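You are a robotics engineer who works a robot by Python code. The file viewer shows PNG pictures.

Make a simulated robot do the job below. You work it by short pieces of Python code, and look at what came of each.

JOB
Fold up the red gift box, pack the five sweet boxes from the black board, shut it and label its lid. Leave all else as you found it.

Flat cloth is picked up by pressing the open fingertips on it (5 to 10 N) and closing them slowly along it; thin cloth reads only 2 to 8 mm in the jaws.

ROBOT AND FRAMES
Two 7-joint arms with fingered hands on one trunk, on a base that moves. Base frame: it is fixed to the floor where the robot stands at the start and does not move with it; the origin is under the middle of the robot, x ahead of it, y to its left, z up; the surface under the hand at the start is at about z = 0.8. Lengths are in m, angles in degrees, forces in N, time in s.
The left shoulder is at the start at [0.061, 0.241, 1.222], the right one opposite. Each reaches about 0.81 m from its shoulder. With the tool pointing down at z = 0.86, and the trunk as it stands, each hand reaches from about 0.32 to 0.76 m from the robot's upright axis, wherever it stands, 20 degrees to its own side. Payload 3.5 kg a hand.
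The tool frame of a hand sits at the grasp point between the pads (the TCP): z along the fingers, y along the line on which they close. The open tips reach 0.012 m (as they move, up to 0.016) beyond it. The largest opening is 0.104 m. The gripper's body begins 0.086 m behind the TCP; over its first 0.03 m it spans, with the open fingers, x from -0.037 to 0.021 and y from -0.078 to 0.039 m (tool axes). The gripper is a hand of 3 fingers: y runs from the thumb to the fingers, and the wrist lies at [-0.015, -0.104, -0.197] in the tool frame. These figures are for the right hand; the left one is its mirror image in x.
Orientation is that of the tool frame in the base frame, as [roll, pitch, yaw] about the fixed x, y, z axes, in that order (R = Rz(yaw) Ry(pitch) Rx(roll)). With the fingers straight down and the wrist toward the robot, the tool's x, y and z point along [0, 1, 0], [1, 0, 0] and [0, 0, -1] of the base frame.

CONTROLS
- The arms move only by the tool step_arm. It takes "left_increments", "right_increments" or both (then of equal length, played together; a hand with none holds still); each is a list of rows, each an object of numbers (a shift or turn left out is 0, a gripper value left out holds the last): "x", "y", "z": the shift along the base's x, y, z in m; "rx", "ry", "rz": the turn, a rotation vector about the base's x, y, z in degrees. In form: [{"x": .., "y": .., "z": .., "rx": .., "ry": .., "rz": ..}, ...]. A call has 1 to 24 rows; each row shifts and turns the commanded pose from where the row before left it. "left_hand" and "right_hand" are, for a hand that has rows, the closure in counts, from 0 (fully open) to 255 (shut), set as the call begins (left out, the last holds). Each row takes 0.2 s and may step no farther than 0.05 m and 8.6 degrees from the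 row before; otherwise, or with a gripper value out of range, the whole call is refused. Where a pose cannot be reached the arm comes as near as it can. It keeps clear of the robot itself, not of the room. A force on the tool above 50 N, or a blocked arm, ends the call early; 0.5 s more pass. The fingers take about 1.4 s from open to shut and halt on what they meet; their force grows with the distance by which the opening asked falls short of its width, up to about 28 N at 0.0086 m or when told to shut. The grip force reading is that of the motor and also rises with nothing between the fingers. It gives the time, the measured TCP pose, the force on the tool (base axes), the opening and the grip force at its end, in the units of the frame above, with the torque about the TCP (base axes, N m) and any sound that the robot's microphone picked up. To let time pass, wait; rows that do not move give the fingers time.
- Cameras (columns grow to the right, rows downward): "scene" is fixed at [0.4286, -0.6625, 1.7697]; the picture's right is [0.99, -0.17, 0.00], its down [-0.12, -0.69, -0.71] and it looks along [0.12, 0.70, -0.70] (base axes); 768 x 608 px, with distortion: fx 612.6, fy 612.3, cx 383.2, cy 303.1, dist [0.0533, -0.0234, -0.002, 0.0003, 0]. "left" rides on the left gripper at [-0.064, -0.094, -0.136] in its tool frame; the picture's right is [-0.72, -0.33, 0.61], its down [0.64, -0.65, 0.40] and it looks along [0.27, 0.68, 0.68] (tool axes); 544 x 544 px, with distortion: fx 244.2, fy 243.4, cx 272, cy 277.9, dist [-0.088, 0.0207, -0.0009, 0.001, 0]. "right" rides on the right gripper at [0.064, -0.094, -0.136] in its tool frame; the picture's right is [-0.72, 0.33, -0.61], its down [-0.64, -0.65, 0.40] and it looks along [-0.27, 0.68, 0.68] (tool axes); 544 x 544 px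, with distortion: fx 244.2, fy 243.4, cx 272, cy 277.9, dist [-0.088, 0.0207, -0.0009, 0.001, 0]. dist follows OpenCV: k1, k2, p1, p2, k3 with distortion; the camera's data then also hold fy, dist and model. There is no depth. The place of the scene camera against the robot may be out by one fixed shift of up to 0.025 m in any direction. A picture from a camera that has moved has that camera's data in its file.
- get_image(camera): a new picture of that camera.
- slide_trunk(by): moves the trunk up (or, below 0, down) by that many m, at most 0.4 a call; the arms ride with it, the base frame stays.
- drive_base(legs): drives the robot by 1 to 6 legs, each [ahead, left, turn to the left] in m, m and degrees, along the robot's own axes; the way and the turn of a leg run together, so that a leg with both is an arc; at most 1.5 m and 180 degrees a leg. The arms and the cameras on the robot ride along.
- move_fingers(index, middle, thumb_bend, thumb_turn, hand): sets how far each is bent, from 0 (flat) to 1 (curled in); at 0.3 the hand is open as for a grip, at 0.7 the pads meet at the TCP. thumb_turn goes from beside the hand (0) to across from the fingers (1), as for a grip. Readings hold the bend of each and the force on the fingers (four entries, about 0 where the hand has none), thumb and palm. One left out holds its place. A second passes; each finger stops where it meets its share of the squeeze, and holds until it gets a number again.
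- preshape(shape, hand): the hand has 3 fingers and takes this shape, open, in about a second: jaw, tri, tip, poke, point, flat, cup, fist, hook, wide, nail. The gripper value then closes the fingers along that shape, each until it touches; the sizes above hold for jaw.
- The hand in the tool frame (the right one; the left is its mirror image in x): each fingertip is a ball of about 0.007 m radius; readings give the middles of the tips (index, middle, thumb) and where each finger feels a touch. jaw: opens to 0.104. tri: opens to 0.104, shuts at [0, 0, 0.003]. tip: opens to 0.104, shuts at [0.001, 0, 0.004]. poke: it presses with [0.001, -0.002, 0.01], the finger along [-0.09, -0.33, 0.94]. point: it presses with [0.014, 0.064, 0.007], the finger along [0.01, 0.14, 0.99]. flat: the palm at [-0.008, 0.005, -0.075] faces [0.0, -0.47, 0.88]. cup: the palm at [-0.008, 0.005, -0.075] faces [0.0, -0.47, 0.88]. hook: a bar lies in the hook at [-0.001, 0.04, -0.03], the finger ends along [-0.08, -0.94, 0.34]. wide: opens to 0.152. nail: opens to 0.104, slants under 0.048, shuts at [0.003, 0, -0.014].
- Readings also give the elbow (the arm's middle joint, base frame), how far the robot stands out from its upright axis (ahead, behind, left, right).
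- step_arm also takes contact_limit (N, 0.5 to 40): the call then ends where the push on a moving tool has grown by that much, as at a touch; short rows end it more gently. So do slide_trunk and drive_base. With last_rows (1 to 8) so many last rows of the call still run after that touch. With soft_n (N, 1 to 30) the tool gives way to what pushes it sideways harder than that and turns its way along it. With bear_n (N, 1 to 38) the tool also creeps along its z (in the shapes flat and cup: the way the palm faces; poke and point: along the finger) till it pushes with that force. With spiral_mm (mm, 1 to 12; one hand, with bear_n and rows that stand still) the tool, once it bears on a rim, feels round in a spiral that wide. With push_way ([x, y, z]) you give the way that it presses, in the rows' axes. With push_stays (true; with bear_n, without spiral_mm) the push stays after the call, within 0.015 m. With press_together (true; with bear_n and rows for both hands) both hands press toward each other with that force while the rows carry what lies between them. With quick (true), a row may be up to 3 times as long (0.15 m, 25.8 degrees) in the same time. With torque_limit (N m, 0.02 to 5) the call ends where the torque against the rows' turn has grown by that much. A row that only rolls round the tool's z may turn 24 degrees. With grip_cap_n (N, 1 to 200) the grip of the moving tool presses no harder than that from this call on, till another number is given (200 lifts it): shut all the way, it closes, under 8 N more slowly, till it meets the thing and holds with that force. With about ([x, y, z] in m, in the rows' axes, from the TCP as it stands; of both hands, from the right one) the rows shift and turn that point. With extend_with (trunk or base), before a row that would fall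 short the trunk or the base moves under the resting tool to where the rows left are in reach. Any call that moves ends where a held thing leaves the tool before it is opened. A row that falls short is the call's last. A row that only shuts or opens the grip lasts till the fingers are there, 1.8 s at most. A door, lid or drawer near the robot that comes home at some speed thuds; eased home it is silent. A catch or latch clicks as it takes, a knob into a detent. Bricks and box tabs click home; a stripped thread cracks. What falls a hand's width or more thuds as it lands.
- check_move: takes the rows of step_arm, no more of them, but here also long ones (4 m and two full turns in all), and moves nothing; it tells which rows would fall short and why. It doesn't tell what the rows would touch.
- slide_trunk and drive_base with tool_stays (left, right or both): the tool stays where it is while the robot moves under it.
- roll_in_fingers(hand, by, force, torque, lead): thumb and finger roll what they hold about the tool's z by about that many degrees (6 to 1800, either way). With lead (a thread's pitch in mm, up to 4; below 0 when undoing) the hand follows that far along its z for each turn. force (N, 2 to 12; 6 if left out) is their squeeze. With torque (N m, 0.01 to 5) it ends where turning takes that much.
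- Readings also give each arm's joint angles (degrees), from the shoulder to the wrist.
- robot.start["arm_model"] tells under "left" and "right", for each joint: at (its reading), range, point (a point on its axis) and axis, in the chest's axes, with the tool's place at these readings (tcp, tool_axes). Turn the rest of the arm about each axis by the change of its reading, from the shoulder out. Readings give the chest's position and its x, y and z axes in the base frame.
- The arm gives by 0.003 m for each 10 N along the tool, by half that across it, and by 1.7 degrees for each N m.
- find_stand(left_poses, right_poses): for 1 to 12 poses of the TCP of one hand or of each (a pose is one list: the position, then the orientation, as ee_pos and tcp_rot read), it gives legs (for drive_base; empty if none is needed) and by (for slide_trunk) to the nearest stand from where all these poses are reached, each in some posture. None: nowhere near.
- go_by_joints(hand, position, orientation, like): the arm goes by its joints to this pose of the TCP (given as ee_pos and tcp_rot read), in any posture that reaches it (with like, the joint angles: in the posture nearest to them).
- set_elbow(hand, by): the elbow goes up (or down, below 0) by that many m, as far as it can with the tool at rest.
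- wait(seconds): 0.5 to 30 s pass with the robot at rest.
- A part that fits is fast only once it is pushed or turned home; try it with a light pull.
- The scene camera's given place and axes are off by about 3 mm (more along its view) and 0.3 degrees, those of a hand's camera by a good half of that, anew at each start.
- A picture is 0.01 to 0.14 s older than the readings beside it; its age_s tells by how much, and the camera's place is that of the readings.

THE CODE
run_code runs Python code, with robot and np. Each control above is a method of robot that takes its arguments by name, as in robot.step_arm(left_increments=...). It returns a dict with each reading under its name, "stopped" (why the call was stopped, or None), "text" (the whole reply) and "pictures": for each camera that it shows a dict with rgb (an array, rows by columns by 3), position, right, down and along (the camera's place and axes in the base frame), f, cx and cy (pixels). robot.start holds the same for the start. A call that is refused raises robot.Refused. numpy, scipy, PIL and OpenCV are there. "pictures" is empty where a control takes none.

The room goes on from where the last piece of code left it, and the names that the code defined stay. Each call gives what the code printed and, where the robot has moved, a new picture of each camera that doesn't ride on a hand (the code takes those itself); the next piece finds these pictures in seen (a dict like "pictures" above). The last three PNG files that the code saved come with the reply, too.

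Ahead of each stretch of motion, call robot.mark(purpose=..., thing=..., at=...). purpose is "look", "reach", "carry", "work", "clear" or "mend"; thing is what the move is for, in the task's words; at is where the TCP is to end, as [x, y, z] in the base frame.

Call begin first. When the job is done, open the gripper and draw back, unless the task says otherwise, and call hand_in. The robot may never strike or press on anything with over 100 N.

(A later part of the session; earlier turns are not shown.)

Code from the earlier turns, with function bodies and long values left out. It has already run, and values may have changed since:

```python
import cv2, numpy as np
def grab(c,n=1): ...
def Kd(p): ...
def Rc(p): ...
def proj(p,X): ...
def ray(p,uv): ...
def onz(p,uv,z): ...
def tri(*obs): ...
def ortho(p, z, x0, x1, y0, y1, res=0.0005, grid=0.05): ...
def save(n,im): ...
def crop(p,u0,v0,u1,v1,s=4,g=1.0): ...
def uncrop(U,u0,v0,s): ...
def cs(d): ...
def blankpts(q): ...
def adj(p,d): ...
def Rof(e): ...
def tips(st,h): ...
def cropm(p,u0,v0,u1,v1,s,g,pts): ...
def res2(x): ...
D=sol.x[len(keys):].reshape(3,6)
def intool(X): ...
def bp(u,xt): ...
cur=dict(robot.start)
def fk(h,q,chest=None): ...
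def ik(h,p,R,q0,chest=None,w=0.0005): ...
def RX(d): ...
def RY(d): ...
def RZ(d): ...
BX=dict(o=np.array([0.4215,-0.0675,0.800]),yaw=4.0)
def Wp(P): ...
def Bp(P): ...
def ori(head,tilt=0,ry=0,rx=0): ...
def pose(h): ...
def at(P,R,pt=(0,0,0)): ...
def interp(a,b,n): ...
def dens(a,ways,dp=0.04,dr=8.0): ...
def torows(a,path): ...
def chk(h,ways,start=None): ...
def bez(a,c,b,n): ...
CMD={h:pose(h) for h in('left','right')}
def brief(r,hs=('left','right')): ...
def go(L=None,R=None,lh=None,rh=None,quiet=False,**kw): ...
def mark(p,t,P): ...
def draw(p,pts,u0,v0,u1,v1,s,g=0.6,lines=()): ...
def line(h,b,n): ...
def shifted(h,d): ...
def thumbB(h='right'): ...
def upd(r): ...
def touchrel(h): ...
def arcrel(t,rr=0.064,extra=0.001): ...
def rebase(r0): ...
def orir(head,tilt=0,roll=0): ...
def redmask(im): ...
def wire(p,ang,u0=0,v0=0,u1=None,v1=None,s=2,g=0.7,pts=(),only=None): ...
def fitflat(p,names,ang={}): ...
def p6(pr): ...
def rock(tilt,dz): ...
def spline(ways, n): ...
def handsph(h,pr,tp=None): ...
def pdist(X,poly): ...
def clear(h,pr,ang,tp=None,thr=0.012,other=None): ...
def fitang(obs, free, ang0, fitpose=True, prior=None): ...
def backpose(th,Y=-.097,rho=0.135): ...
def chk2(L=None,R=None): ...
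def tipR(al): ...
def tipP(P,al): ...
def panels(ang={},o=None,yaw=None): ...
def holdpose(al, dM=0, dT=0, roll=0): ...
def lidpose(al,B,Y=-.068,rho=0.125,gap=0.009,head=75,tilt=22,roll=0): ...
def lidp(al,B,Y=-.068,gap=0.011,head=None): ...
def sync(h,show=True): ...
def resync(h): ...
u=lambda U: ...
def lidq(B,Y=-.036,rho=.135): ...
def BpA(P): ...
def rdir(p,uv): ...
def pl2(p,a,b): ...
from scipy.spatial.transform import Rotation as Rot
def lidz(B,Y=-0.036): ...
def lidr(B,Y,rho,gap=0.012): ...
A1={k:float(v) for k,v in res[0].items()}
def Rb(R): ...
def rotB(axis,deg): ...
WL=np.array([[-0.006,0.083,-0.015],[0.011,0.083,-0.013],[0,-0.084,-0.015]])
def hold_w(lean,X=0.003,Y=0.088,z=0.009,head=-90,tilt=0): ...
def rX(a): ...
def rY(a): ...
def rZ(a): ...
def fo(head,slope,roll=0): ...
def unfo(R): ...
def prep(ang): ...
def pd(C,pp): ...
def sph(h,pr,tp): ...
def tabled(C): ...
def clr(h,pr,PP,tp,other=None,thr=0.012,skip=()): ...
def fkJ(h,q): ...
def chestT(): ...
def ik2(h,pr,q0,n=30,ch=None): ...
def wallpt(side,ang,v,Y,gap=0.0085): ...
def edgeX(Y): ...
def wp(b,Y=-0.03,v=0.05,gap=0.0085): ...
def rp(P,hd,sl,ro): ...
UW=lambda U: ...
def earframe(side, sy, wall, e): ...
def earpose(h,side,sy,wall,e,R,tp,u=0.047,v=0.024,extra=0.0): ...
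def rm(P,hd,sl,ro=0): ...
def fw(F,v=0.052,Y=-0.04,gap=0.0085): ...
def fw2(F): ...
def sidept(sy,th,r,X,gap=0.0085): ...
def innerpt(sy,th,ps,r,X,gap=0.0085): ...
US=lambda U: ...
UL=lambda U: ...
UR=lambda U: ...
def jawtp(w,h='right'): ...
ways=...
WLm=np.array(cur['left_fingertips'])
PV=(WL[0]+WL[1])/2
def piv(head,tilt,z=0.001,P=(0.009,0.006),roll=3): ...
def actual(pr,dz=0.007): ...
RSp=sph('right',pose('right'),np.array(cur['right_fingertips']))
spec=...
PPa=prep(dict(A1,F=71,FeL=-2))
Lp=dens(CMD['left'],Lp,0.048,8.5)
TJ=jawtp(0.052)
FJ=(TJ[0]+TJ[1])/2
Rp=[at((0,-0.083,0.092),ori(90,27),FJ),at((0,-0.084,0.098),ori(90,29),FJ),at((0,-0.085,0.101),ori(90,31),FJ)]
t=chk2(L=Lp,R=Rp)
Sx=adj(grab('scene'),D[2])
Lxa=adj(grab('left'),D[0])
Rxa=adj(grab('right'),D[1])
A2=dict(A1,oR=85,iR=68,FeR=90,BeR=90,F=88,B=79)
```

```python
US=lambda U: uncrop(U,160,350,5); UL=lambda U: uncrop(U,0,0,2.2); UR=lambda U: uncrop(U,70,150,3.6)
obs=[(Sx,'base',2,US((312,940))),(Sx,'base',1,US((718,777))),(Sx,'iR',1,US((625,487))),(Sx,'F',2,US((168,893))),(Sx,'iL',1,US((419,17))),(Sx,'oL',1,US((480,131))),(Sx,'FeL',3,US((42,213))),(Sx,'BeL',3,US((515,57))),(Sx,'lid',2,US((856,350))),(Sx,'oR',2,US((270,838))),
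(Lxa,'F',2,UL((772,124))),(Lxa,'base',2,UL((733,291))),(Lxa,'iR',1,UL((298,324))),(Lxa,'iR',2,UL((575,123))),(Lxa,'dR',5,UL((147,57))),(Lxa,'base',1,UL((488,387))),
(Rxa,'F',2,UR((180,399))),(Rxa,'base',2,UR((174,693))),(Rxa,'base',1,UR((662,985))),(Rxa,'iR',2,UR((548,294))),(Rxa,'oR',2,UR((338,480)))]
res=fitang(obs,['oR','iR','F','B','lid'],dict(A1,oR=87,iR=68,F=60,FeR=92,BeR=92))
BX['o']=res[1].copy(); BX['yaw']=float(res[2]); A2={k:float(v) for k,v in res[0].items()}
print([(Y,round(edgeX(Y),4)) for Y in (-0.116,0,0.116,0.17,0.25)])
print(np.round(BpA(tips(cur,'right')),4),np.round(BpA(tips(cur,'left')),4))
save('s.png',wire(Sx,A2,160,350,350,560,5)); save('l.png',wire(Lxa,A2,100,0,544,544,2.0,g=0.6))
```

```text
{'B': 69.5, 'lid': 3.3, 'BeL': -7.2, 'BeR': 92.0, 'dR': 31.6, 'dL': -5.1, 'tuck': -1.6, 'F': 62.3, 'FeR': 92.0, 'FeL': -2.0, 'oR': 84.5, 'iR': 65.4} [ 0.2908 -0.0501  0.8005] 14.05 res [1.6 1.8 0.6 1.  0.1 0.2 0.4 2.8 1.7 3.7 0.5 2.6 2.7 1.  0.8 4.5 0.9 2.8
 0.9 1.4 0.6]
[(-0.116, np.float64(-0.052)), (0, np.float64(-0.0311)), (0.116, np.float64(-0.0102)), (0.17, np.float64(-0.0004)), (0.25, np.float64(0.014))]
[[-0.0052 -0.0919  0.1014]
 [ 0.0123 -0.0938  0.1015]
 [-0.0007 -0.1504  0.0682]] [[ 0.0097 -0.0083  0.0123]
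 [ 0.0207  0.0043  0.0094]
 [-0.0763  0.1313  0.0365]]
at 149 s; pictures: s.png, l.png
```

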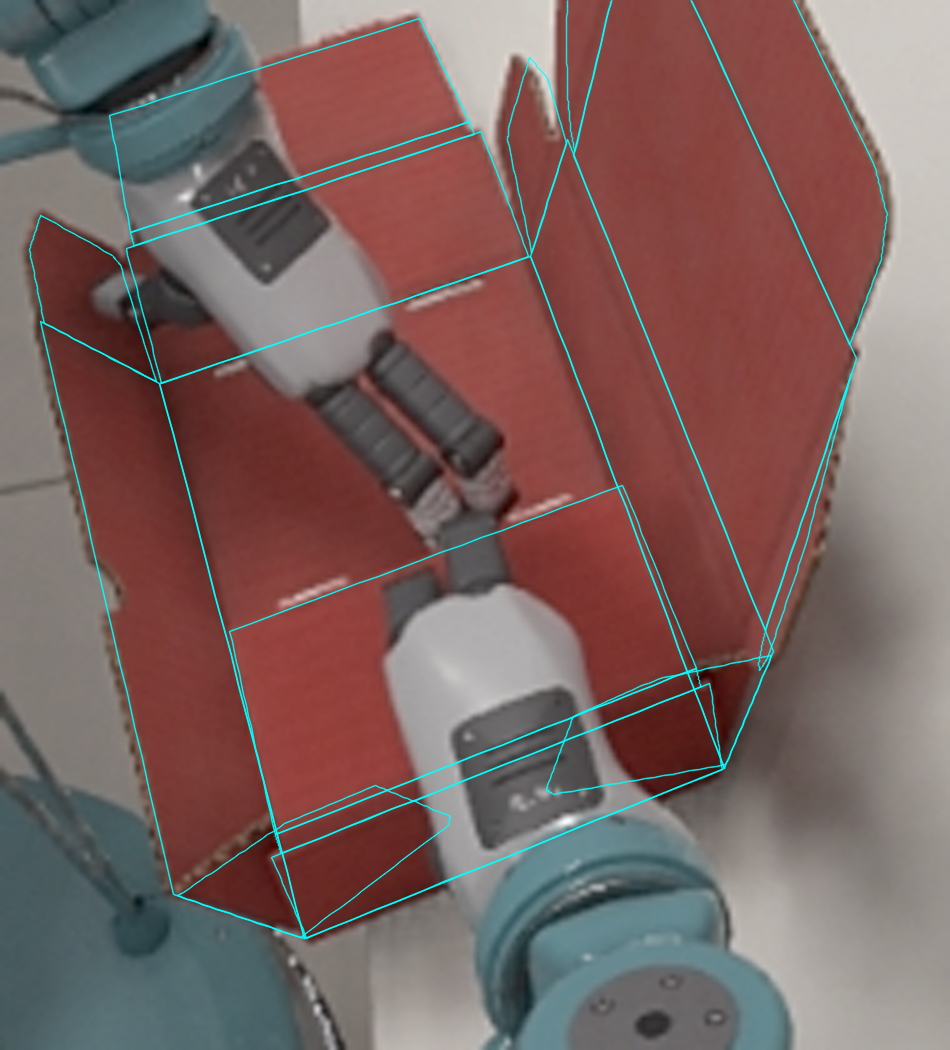

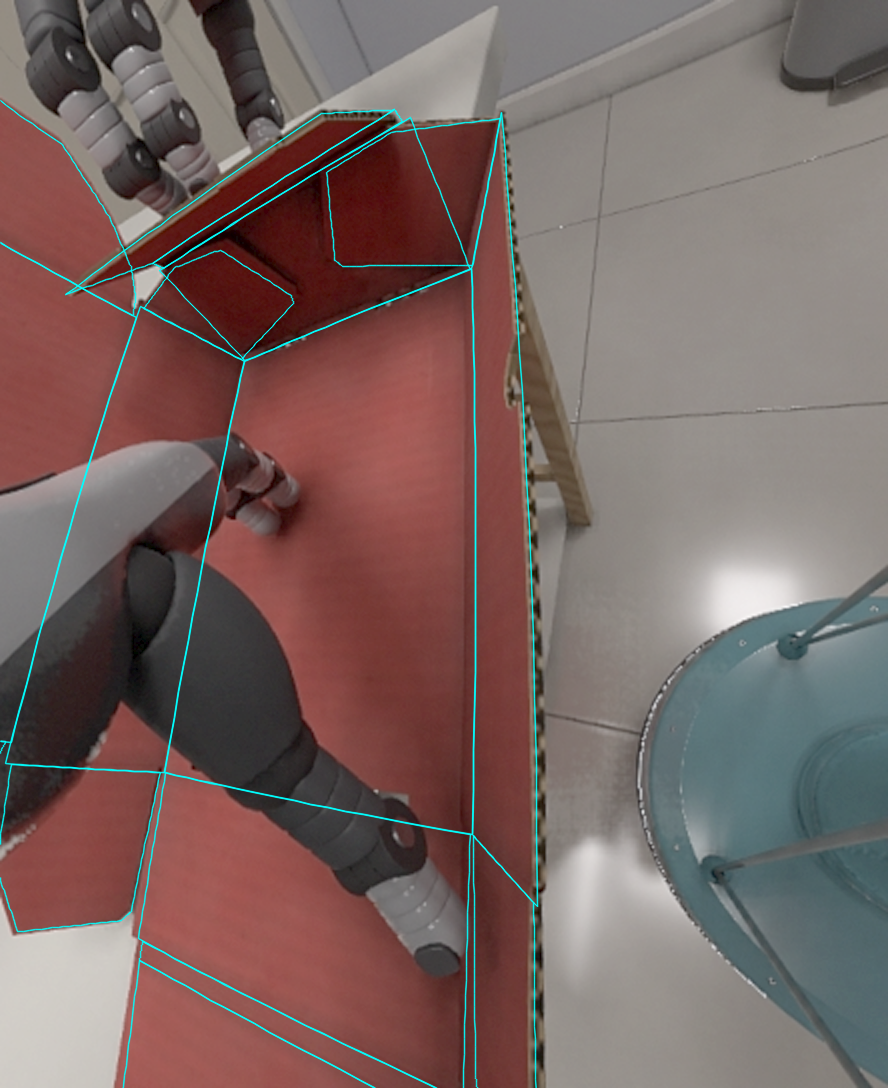

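```python
BX['o']=np.array([0.2905,-0.0515,0.8005]); BX['yaw']=14.2
A1.update(F=62,B=78,lid=-8,oR=85,iR=66,FeR=92,BeR=92)
resync('left'); resync('right')
def pv(head,tilt,z,P,roll=1):
    R=ori(head,tilt); hdv=rZ(BX['yaw']+head)@np.array([1,0,0]); R=Rot.from_rotvec(hdv*np.radians(-roll)).as_matrix()@R
    return at((P[0],P[1],z),R,WL[1])
p0,R0_=CMD['left']; print(np.round(Bp(p0+R0_@WL[1]),4))
Lp=[(p0+np.array([0,0,0.012]),R0_),(p0+np.array([0,0,0.026]),R0_),pv(-54,-17,0.032,(0.017,0.007)),pv(-50,-23,0.036,(0.013,0.005)),pv(-43,-24,0.036,(0.006,0.003)),pv(-36,-23,0.034,(0.0,0.001)),pv(-31,-20,0.028,(-0.004,0.0)),pv(-30,-15,0.018,(-0.004,0.0)),pv(-30,-12,0.008,(-0.004,0.0)),pv(-30,-12,0.001,(-0.004,0.0))]
RSp=sph('right',pose('right'),np.array(cur['right_fingertips'])); PPa=prep(A1)
for pr in Lp: print(np.round(Bp(pr[0]+pr[1]@WL[2]),3),clr('left',pr,PPa,WL,RSp,thr=0.022,skip=('idx-base','mid-base','idx-table','mid-table')))
Lp=dens(CMD['left'],Lp,0.048,8.5)
t=chk2(L=Lp); print(len(Lp),t); assert t.startswith('every'),t
```

```text
[ 0.0218  0.006  -0.0014]
[-0.08   0.135  0.042] {'thbP-F': 22, 'thb-F': 13, 'thbP-FeL': 21, 'thb-FeL': 3}
[-0.08   0.135  0.056] {'thb-F': 17, 'thb-FeL': 9}
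[-0.085  0.13   0.083] {}
[-0.093  0.116  0.103] {}
[-0.112  0.099  0.106] {}
[-0.13   0.083  0.101] {}
[-0.143  0.072  0.087] {}
[-0.148  0.072  0.063] {}
[-0.15   0.072  0.045] {'thbP-F': 22}
[-0.15   0.072  0.038] {'thbP-F': 15}
10 every row is in reach
left fingertips at the last pose, as now bent (base frame): [[0.281, -0.069, 0.802], [0.282, -0.052, 0.8], [0.13, -0.016, 0.841]]
at 149 s; pictures: scene
```

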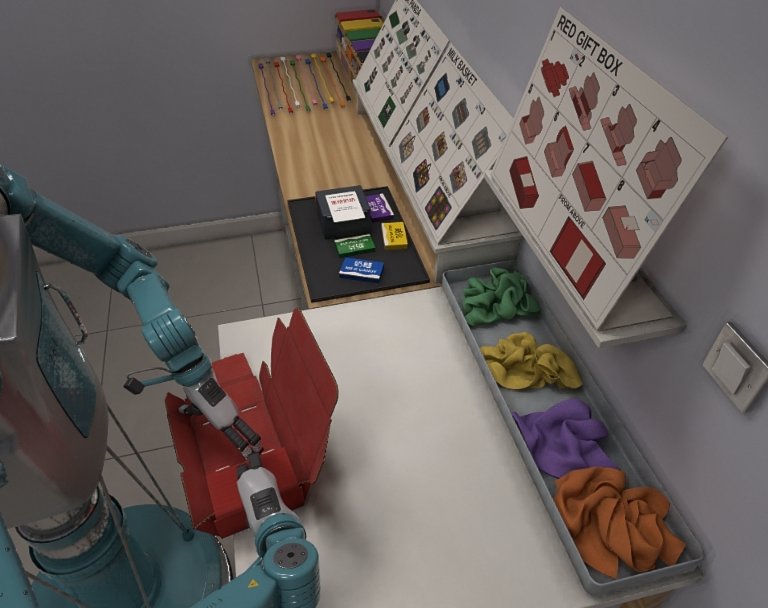

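```python
mark('mend','red gift box front wall',Bp(Lp[-1][0]))
r=go(L=Lp); brief(cur,['right'])
Sx=adj(grab('scene'),D[2]); Lxa=adj(grab('left'),D[0]); Rxa=adj(grab('right'),D[1])
save('s.png',wire(Sx,A1,140,350,350,560,5))
save('l.png',wire(Lxa,A1,0,0,544,544,2,g=0.6)); save('r.png',wire(Rxa,A1,70,150,380,440,3.6))
```

```text
left joints allow a turn about the tool's z of: [150.0, -70.0]
L B [-0.0813  0.0314  0.0133] rot [-168.2, 1.0, 74.3] F [-4.1, 2.2, 14.2] w 0.1519 gf 0.1 ff [0.1, 14.3, 0.1, 0.0, 0.0, 0.0] q [ 46   2 -90 108  17 -94  70]
   tipsB [[-0.0118, -0.0161, 0.0114], [-0.003, 0.0002, 0.0094], [-0.1505, 0.0711, 0.0446]] bend [0.14, 0.17, 0.0, 1.0] cmd-meas [-0.0011  0.0009 -0.0076]
left joints allow a turn about the tool's z of: [150.0, -70.0]
R B [ 0.0004 -0.1218  0.0882] rot [149.4, 0.1, -167.6] F [0.9, -0.6, 0.4] w 0.0519 gf 0.1 ff [0.7, 0.5, 0.0, 0.0, 0.1, 0.0] q [ 18  66 -34  98 -44  65  82]
   tipsB [[-0.0049, -0.0907, 0.1014], [0.0114, -0.092, 0.1013], [-0.0006, -0.1492, 0.0682]] bend [0.5, 0.5, 0.5, 1.0] cmd-meas [-0.0003  0.0011 -0.0013]
at 151 s; pictures: scene, s.png, l.png, r.png
```

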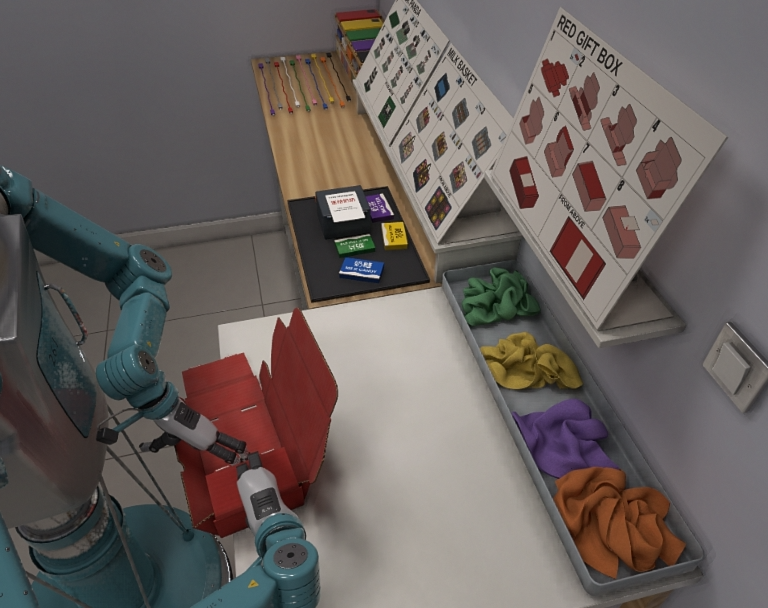

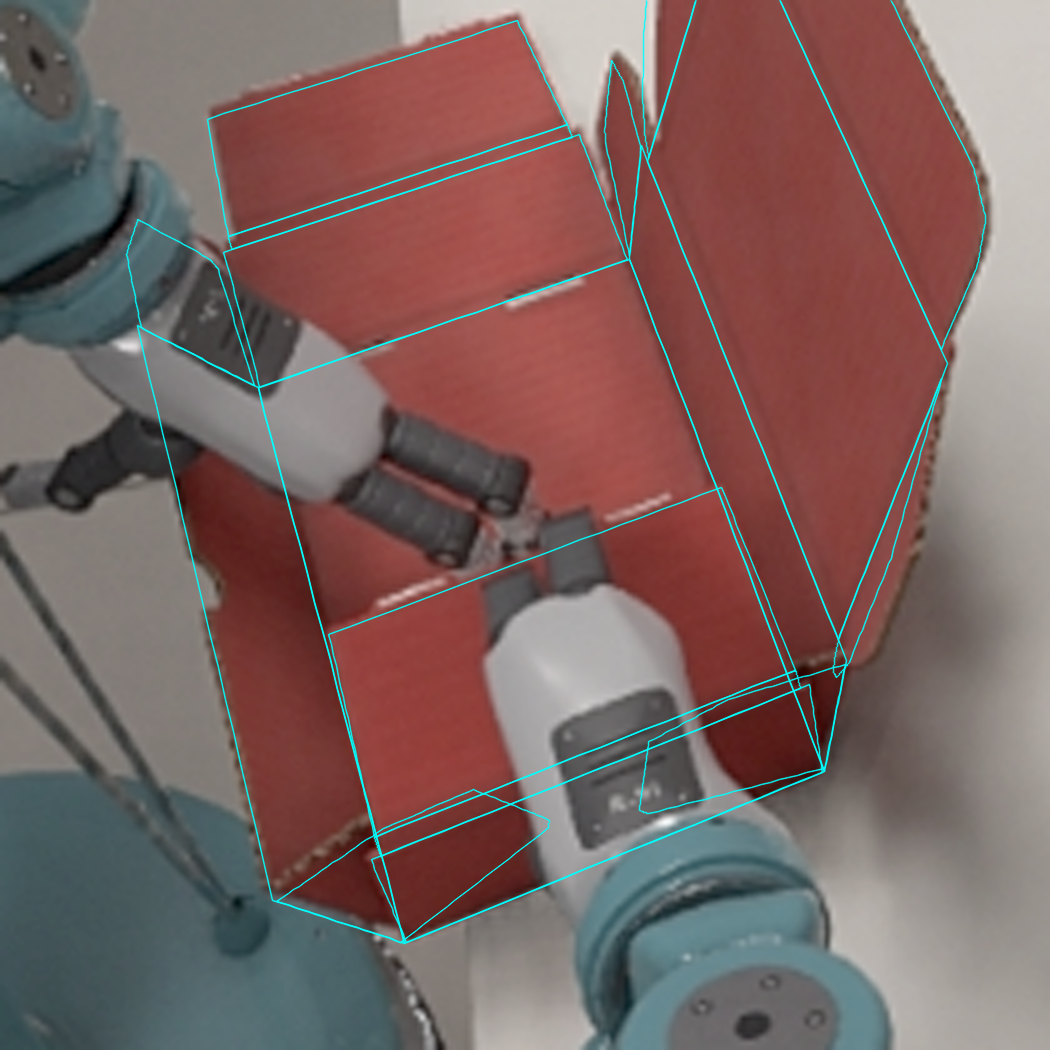

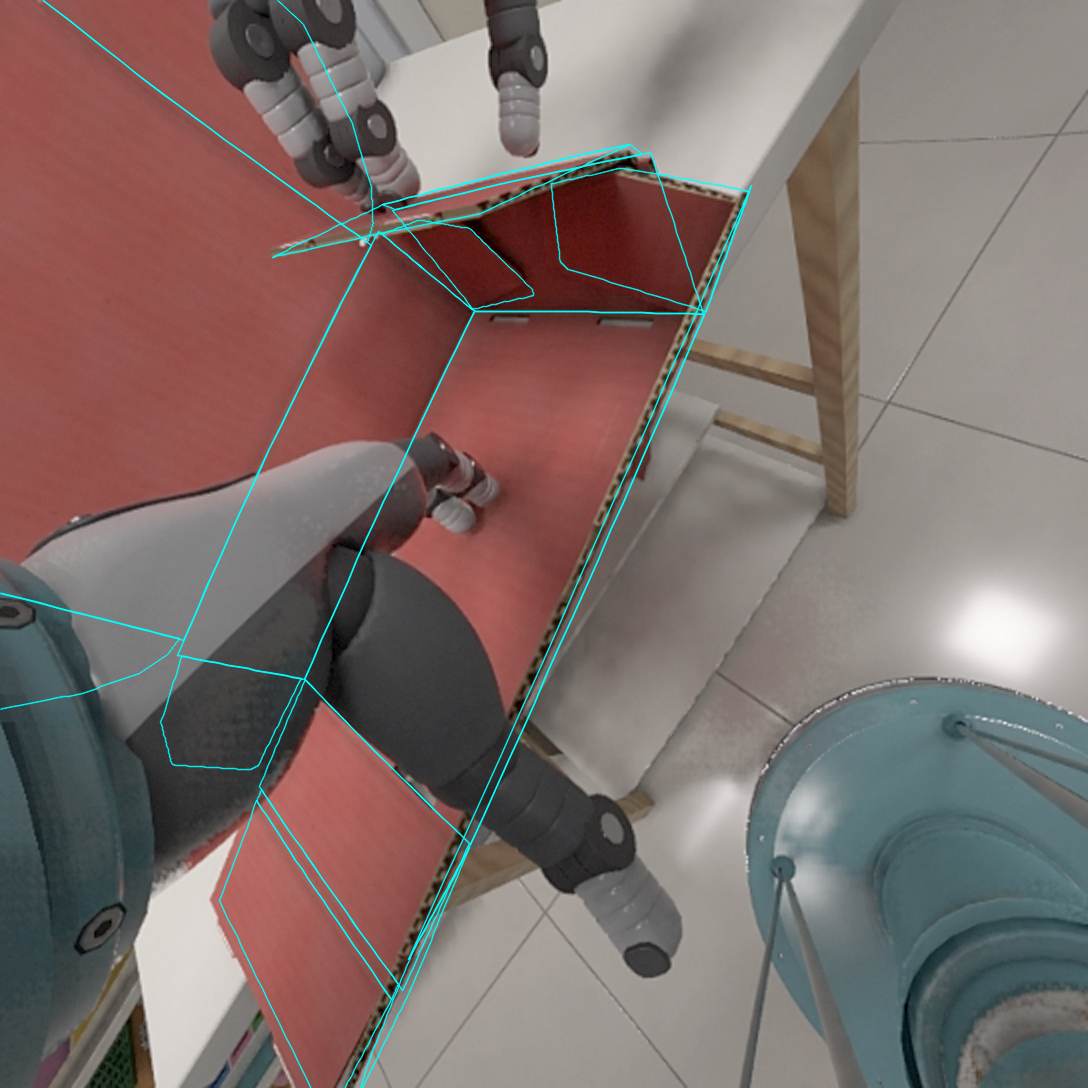

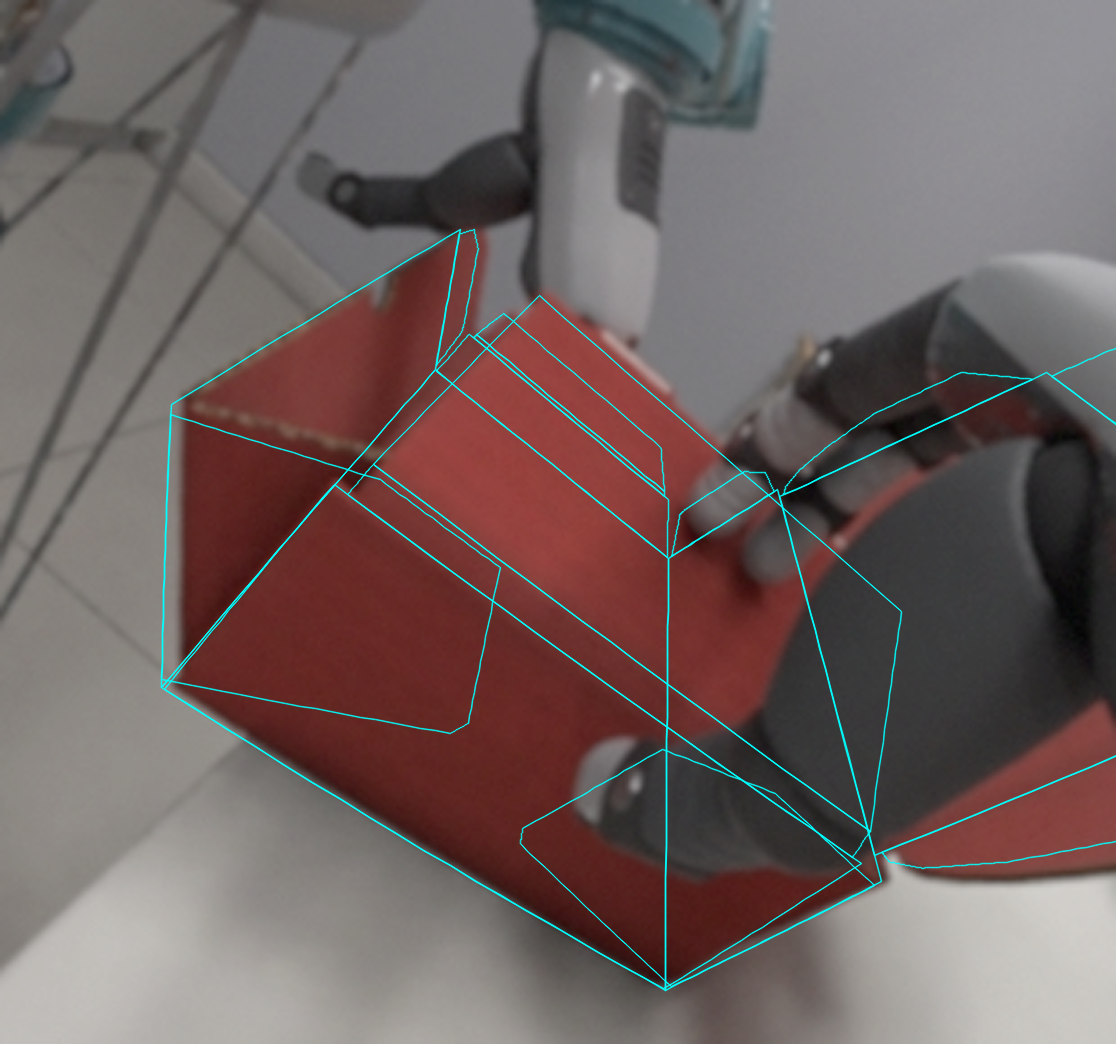

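```python
mark('work','red gift box front wall',Bp(pv(-48,-18,0.001,(-0.004,0.0))[0]))
upd(robot.move_fingers(thumb_bend=0.4,hand='left')); brief(cur,['left'])
WT=WL.copy(); WT[2]=cur['left_fingertips'][2]; print(WT)
def wallangle(pr,tp):
    for F in range(58,110):
        cc=clr('left',pr,prep(dict(F=F,FeL=-2)),tp,thr=0.0,skip=('idx-base','mid-base','idx-table','mid-table'))
        if not any(k.endswith(('-F','-FeL')) for k in cc): return F
for hd,tl in ((-30,-12),(-35,-14),(-40,-16),(-44,-17),(-48,-18),(-50,-18),(-52,-18),(-54,-18)):
    pr=pv(hd,tl,0.008,(-0.003,0.0)); print(hd,tl,np.round(Bp(pr[0]+pr[1]@WT[2]),3),wallangle(pr,WT))
```

```text
L B [-0.0825  0.0307  0.0133] rot [-168.4, 1.0, 74.3] F [-5.0, 2.9, 15.6] w 0.1246 gf 6.9 ff [0.0, 14.9, 0.0, 0.0, 0.0, 0.0] q [ 45   2 -90 109  16 -94  70]
   tipsB [[-0.013, -0.0168, 0.0117], [-0.0042, -0.0006, 0.0096], [-0.1198, 0.0739, 0.0237]] bend [0.14, 0.16, 0.33, 1.0] cmd-meas [-0.0001  0.0019 -0.0076]
[[-0.006   0.083  -0.015 ]
 [ 0.011   0.083  -0.013 ]
 [ 0.0187 -0.0549  0.0003]]
-30 -12 [-0.118  0.076  0.024] 60
-35 -14 [-0.111  0.085  0.028] 68
-40 -16 [-0.102  0.094  0.033] 76
-44 -17 [-0.095  0.1    0.035] 81
-48 -18 [-0.087  0.106  0.038] 87
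-50 -18 [-0.084  0.109  0.038] 90
-52 -18 [-0.08   0.112  0.038] 58
-54 -18 [-0.076  0.114  0.038] 58
at 153 s; pictures: scene
```

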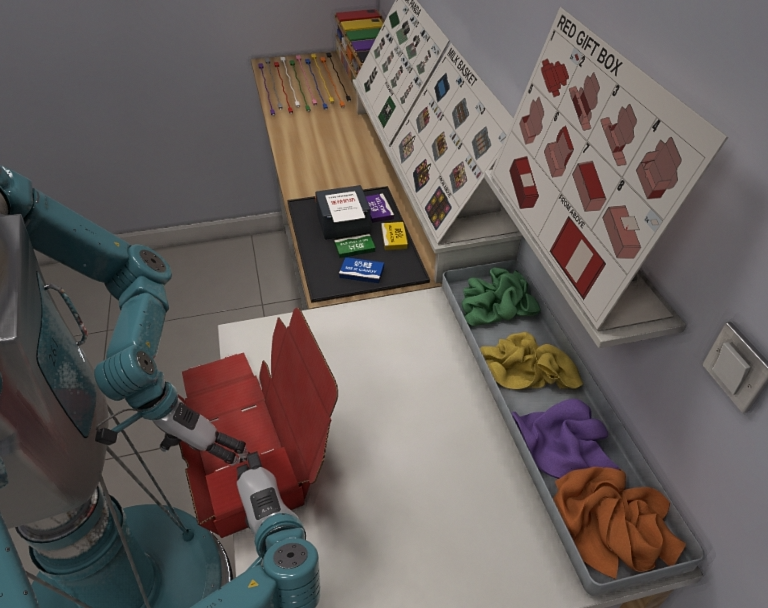

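```python
print(robot.check_move(left_increments=[{'x':0.0}])['text'], np.round([CMD['left'][0]+CMD['left'][1]@t for t in WT],3))
Lp=[pv(h_,t_,0.002,(-0.004,0.0)) for h_,t_ in ((-34,-13.5),(-39,-15.5),(-44,-17),(-47.5,-18))]
r=go(L=Lp); print(cur['left_touch'],cur['left_fingertips']); brief(cur,['right'])
Sx=adj(grab('scene'),D[2]); Lxa=adj(grab('left'),D[0]); Rxa=adj(grab('right'),D[1])
A2=dict(A1,F=87)
save('s.png',wire(Sx,A2,140,350,350,560,5))
save('l.png',wire(Lxa,A2,0,0,544,544,2,g=0.6)); save('r.png',wire(Rxa,A2,70,150,380,440,3.6))
```

```text
every row is in reach
left fingertips at the last pose, as now bent (base frame): [[0.281, -0.069, 0.802], [0.286, -0.051, 0.8], [0.157, -0.009, 0.82]] [[ 0.282 -0.069  0.804]
 [ 0.287 -0.052  0.802]
 [ 0.156 -0.007  0.817]]
left joints allow a turn about the tool's z of: [120.0, -80.0]
L B [-0.0672  0.0527  0.0221] rot [-162.3, 0.9, 57.0] F [-2.7, 2.2, 14.0] w 0.1233 gf 7.5 ff [0.0, 13.8, 0.0, 0.1, 1.0, 0.0] q [ 52   6 -88 108  32 -88  52]
   tipsB [[-0.0156, -0.0129, 0.0116], [-0.0024, -0.0005, 0.0097], [-0.0901, 0.1005, 0.04]] bend [0.14, 0.16, 0.05, 1.0] cmd-meas [-0.001   0.001  -0.0066]
[None, [0.0116, 0.0877, -0.0071], [0.0182, -0.0388, -0.0322]] [[-0.0065, 0.0825, -0.0152], [0.0116, 0.0829, -0.0136], [0.0154, -0.0538, -0.0019]]
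left joints allow a turn about the tool's z of: [120.0, -80.0]
R B [ 0.0005 -0.1218  0.0881] rot [149.4, 0.1, -167.6] F [0.9, -0.3, 1.0] w 0.0519 gf 0.2 ff [0.6, 0.3, 0.0, 0.1, 0.0, 0.0] q [ 18  66 -34  98 -44  65  82]
   tipsB [[-0.0046, -0.091, 0.101], [0.0116, -0.0919, 0.1012], [-0.0005, -0.1491, 0.0681]] bend [0.5, 0.5, 0.5, 1.0] cmd-meas [-0.0004  0.001  -0.0012]
at 154 s; pictures: scene, s.png, l.png, r.png
```

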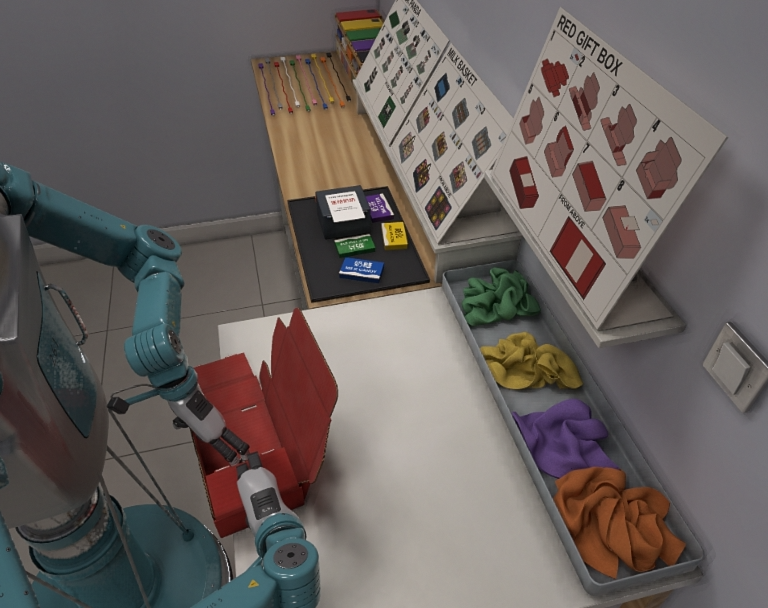

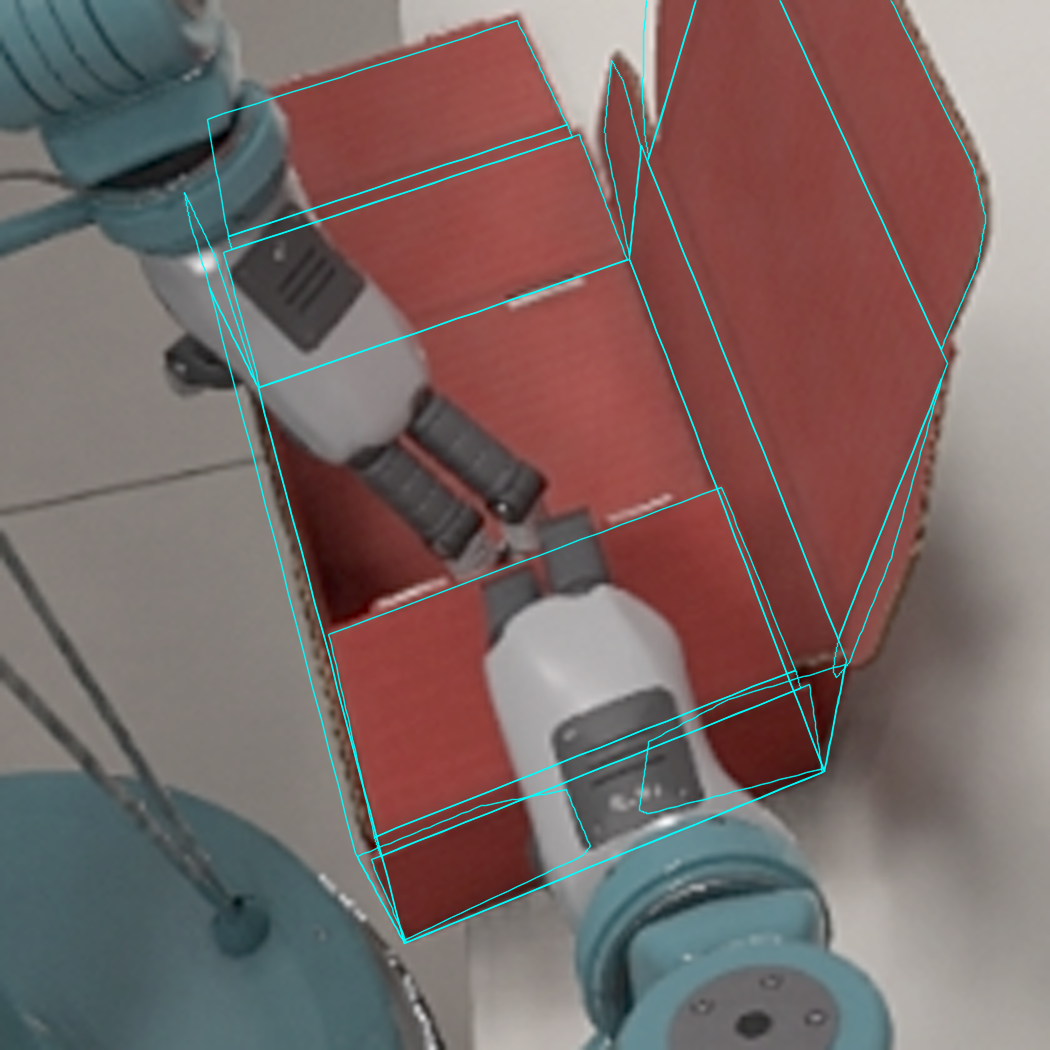

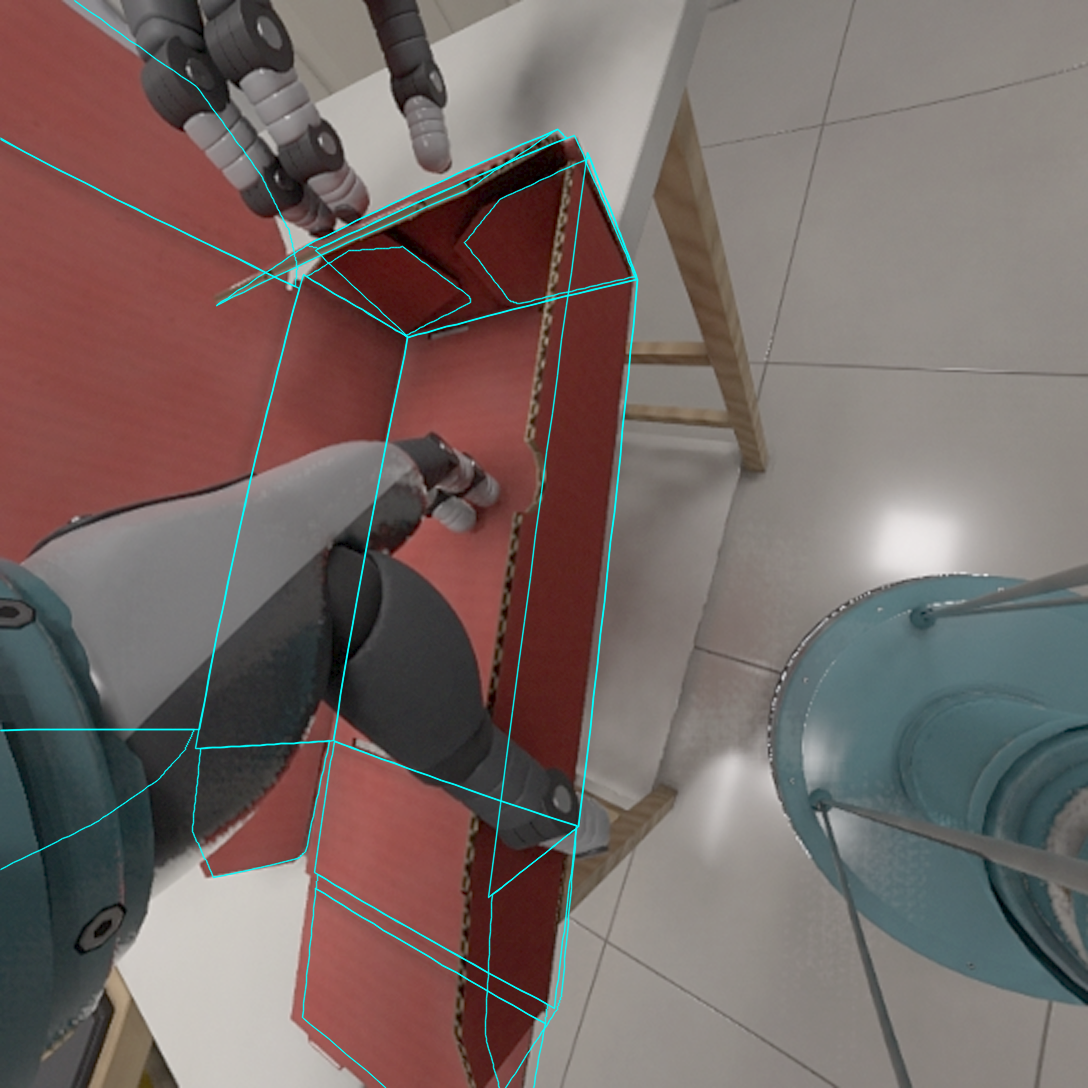

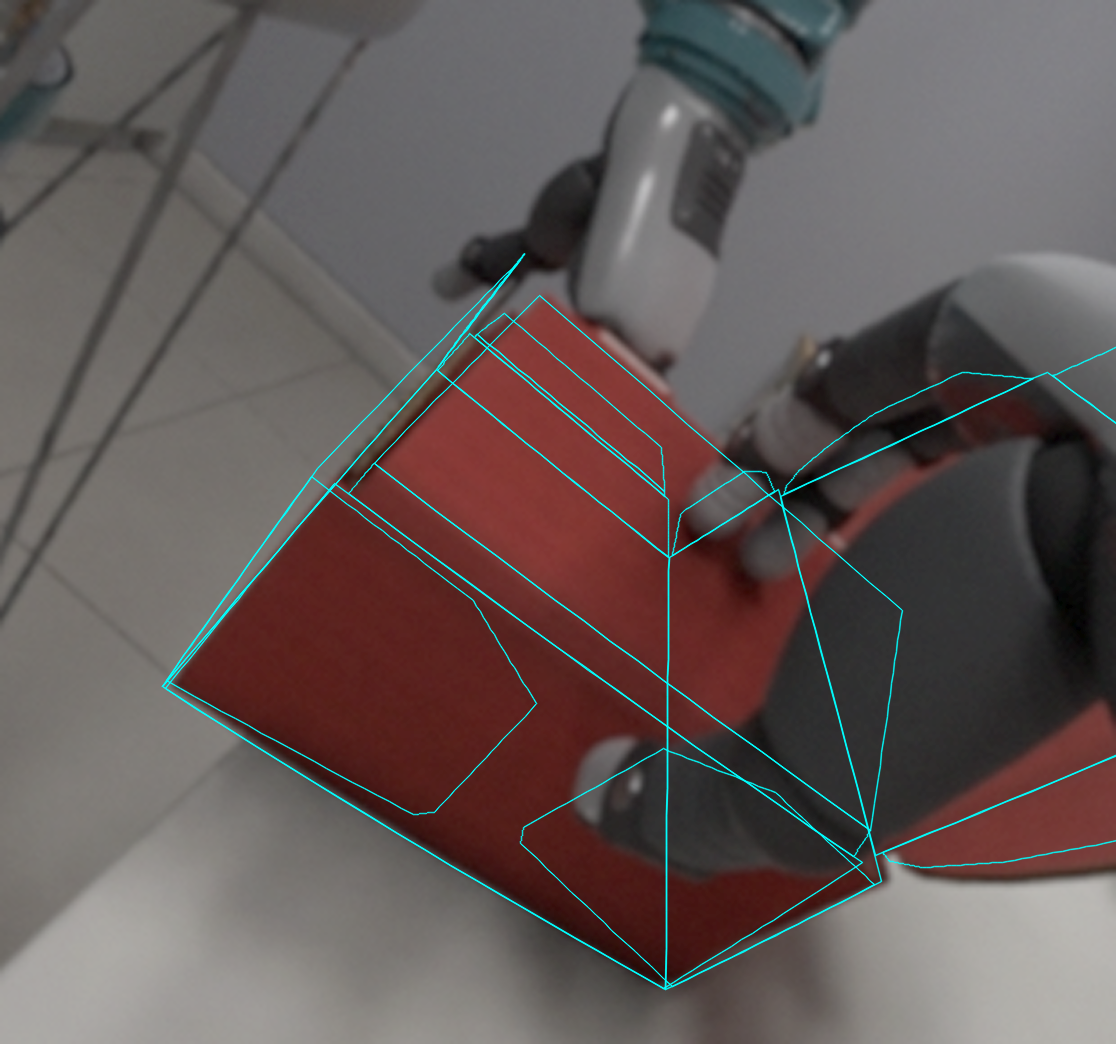

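```python
A1.update(F=90); resync('right')
TJ=jawtp(0.043); FJ=(TJ[0]+TJ[1])/2
ways=[at((0.002,-0.084,0.096),ori(90,28),FJ),at((0.002,-0.076,0.087),ori(90,25),FJ),at((0.002,-0.072,0.076),ori(90,22),FJ),at((0.002,-0.0715,0.066),ori(90,21),FJ),at((0.002,-0.0725,0.057),ori(90,21),FJ)]
HLs=sph('left',pose('left'),np.array(cur['left_fingertips']))
for pr in ways: print(np.round(Bp(pr[0]+pr[1]@TJ[2]),4),clr('right',pr,prep(dict(A1,oR=90,iR=180)),TJ,HLs,thr=0.02))
mark('work','red gift box right inner wall',Bp(ways[-1][0]))
r=go(R=ways,rh=150,contact_limit=10); print(cur['right_touch'],cur['right_fingertips']); brief(cur,['left'])
Sx=adj(grab('scene'),D[2]); Lxa=adj(grab('left'),D[0]); Rxa=adj(grab('right'),D[1])
A2=dict(A1,oR=89,iR=125,FeR=90,BeR=90)
save('s.png',wire(Sx,A2,180,430,330,560,7))
save('l.png',wire(Lxa,A2,90,30,350,220,4.5,g=0.5)); save('r.png',wire(Rxa,A2,70,170,380,440,3.6))
```

```text
[-0.0005 -0.1355  0.0697] {'thb-oR': 11, 'thb-sR': 11, 'thb-iR': 18}
[-0.0005 -0.1288  0.0635] {'thb-BeR': 16, 'thb-FeR': 15, 'thb-oR': 4, 'thb-sR': 5, 'thb-iR': 11}
[-0.0005 -0.126   0.0553] {'thb-BeR': 13, 'thb-FeR': 8, 'thb-oR': 1, 'thb-sR': 8, 'thb-iR': 8}
[-0.0005 -0.1258  0.0462] {'thb-BeR': 11, 'thb-FeR': 5, 'thb-oR': 1, 'thb-sR': 14, 'thb-iR': 8}
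[-0.0005 -0.1268  0.0372] {'thb-BeR': 10, 'thb-FeR': 6, 'thb-oR': 2, 'thb-iR': 9}
STOP: stopped in row 5 (right hand): the force on the tool changed by as much as was asked; the commanded pose now lies on the row's line, as far along as the tool got
right joints allow a turn about the tool's z of: [40.0, -290.0] | stopped in row 5 (right hand): the force on the tool changed by as much as was asked; the commanded pose now lies on the row's line, as far along as the tool got
R B [ 0.0007 -0.1022  0.0697] rot [158.7, 0.1, -165.7] F [0.3, 0.1, 3.5] w 0.0427 gf 0.0 ff [0.0, 3.4, 0.0, 0.0, 0.0, 0.1] q [ 24  65 -40 104 -58  60  93]
   tipsB [[-0.0051, -0.0735, 0.0762], [0.0117, -0.0722, 0.0757], [0.0001, -0.1293, 0.0558]] bend [0.54, 0.51, 0.53, 1.0] cmd-meas [0. 0. 0.]
[None, [-0.0108, 0.03, 0.0133], None] [[0.0057, 0.0291, 0.0044], [-0.0111, 0.0301, 0.0053], [0.0006, -0.0303, 0.0031]]
STOP: stopped in row 5 (right hand): the force on the tool changed by as much as was asked; the commanded pose now lies on the row's line, as far along as the tool got
right joints allow a turn about the tool's z of: [40.0, -290.0] | stopped in row 5 (right hand): the force on the tool changed by as much as was asked; the commanded pose now lies on the row's line, as far along as the tool got
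L B [-0.0669  0.0525  0.0226] rot [-162.6, 0.9, 57.2] F [-1.1, -0.4, 0.6] w 0.1238 gf 1.1 ff [0.1, 1.7, 0.0, 0.0, 0.8, 0.0] q [ 52   6 -88 109  32 -88  52]
   tipsB [[-0.0149, -0.0129, 0.0125], [-0.0016, -0.0025, 0.0102], [-0.0896, 0.1017, 0.0396]] bend [0.14, 0.15, 0.0, 1.0] cmd-meas [-0.0014  0.0011 -0.0071]
at 157 s; pictures: scene, s.png, l.png, r.png
```

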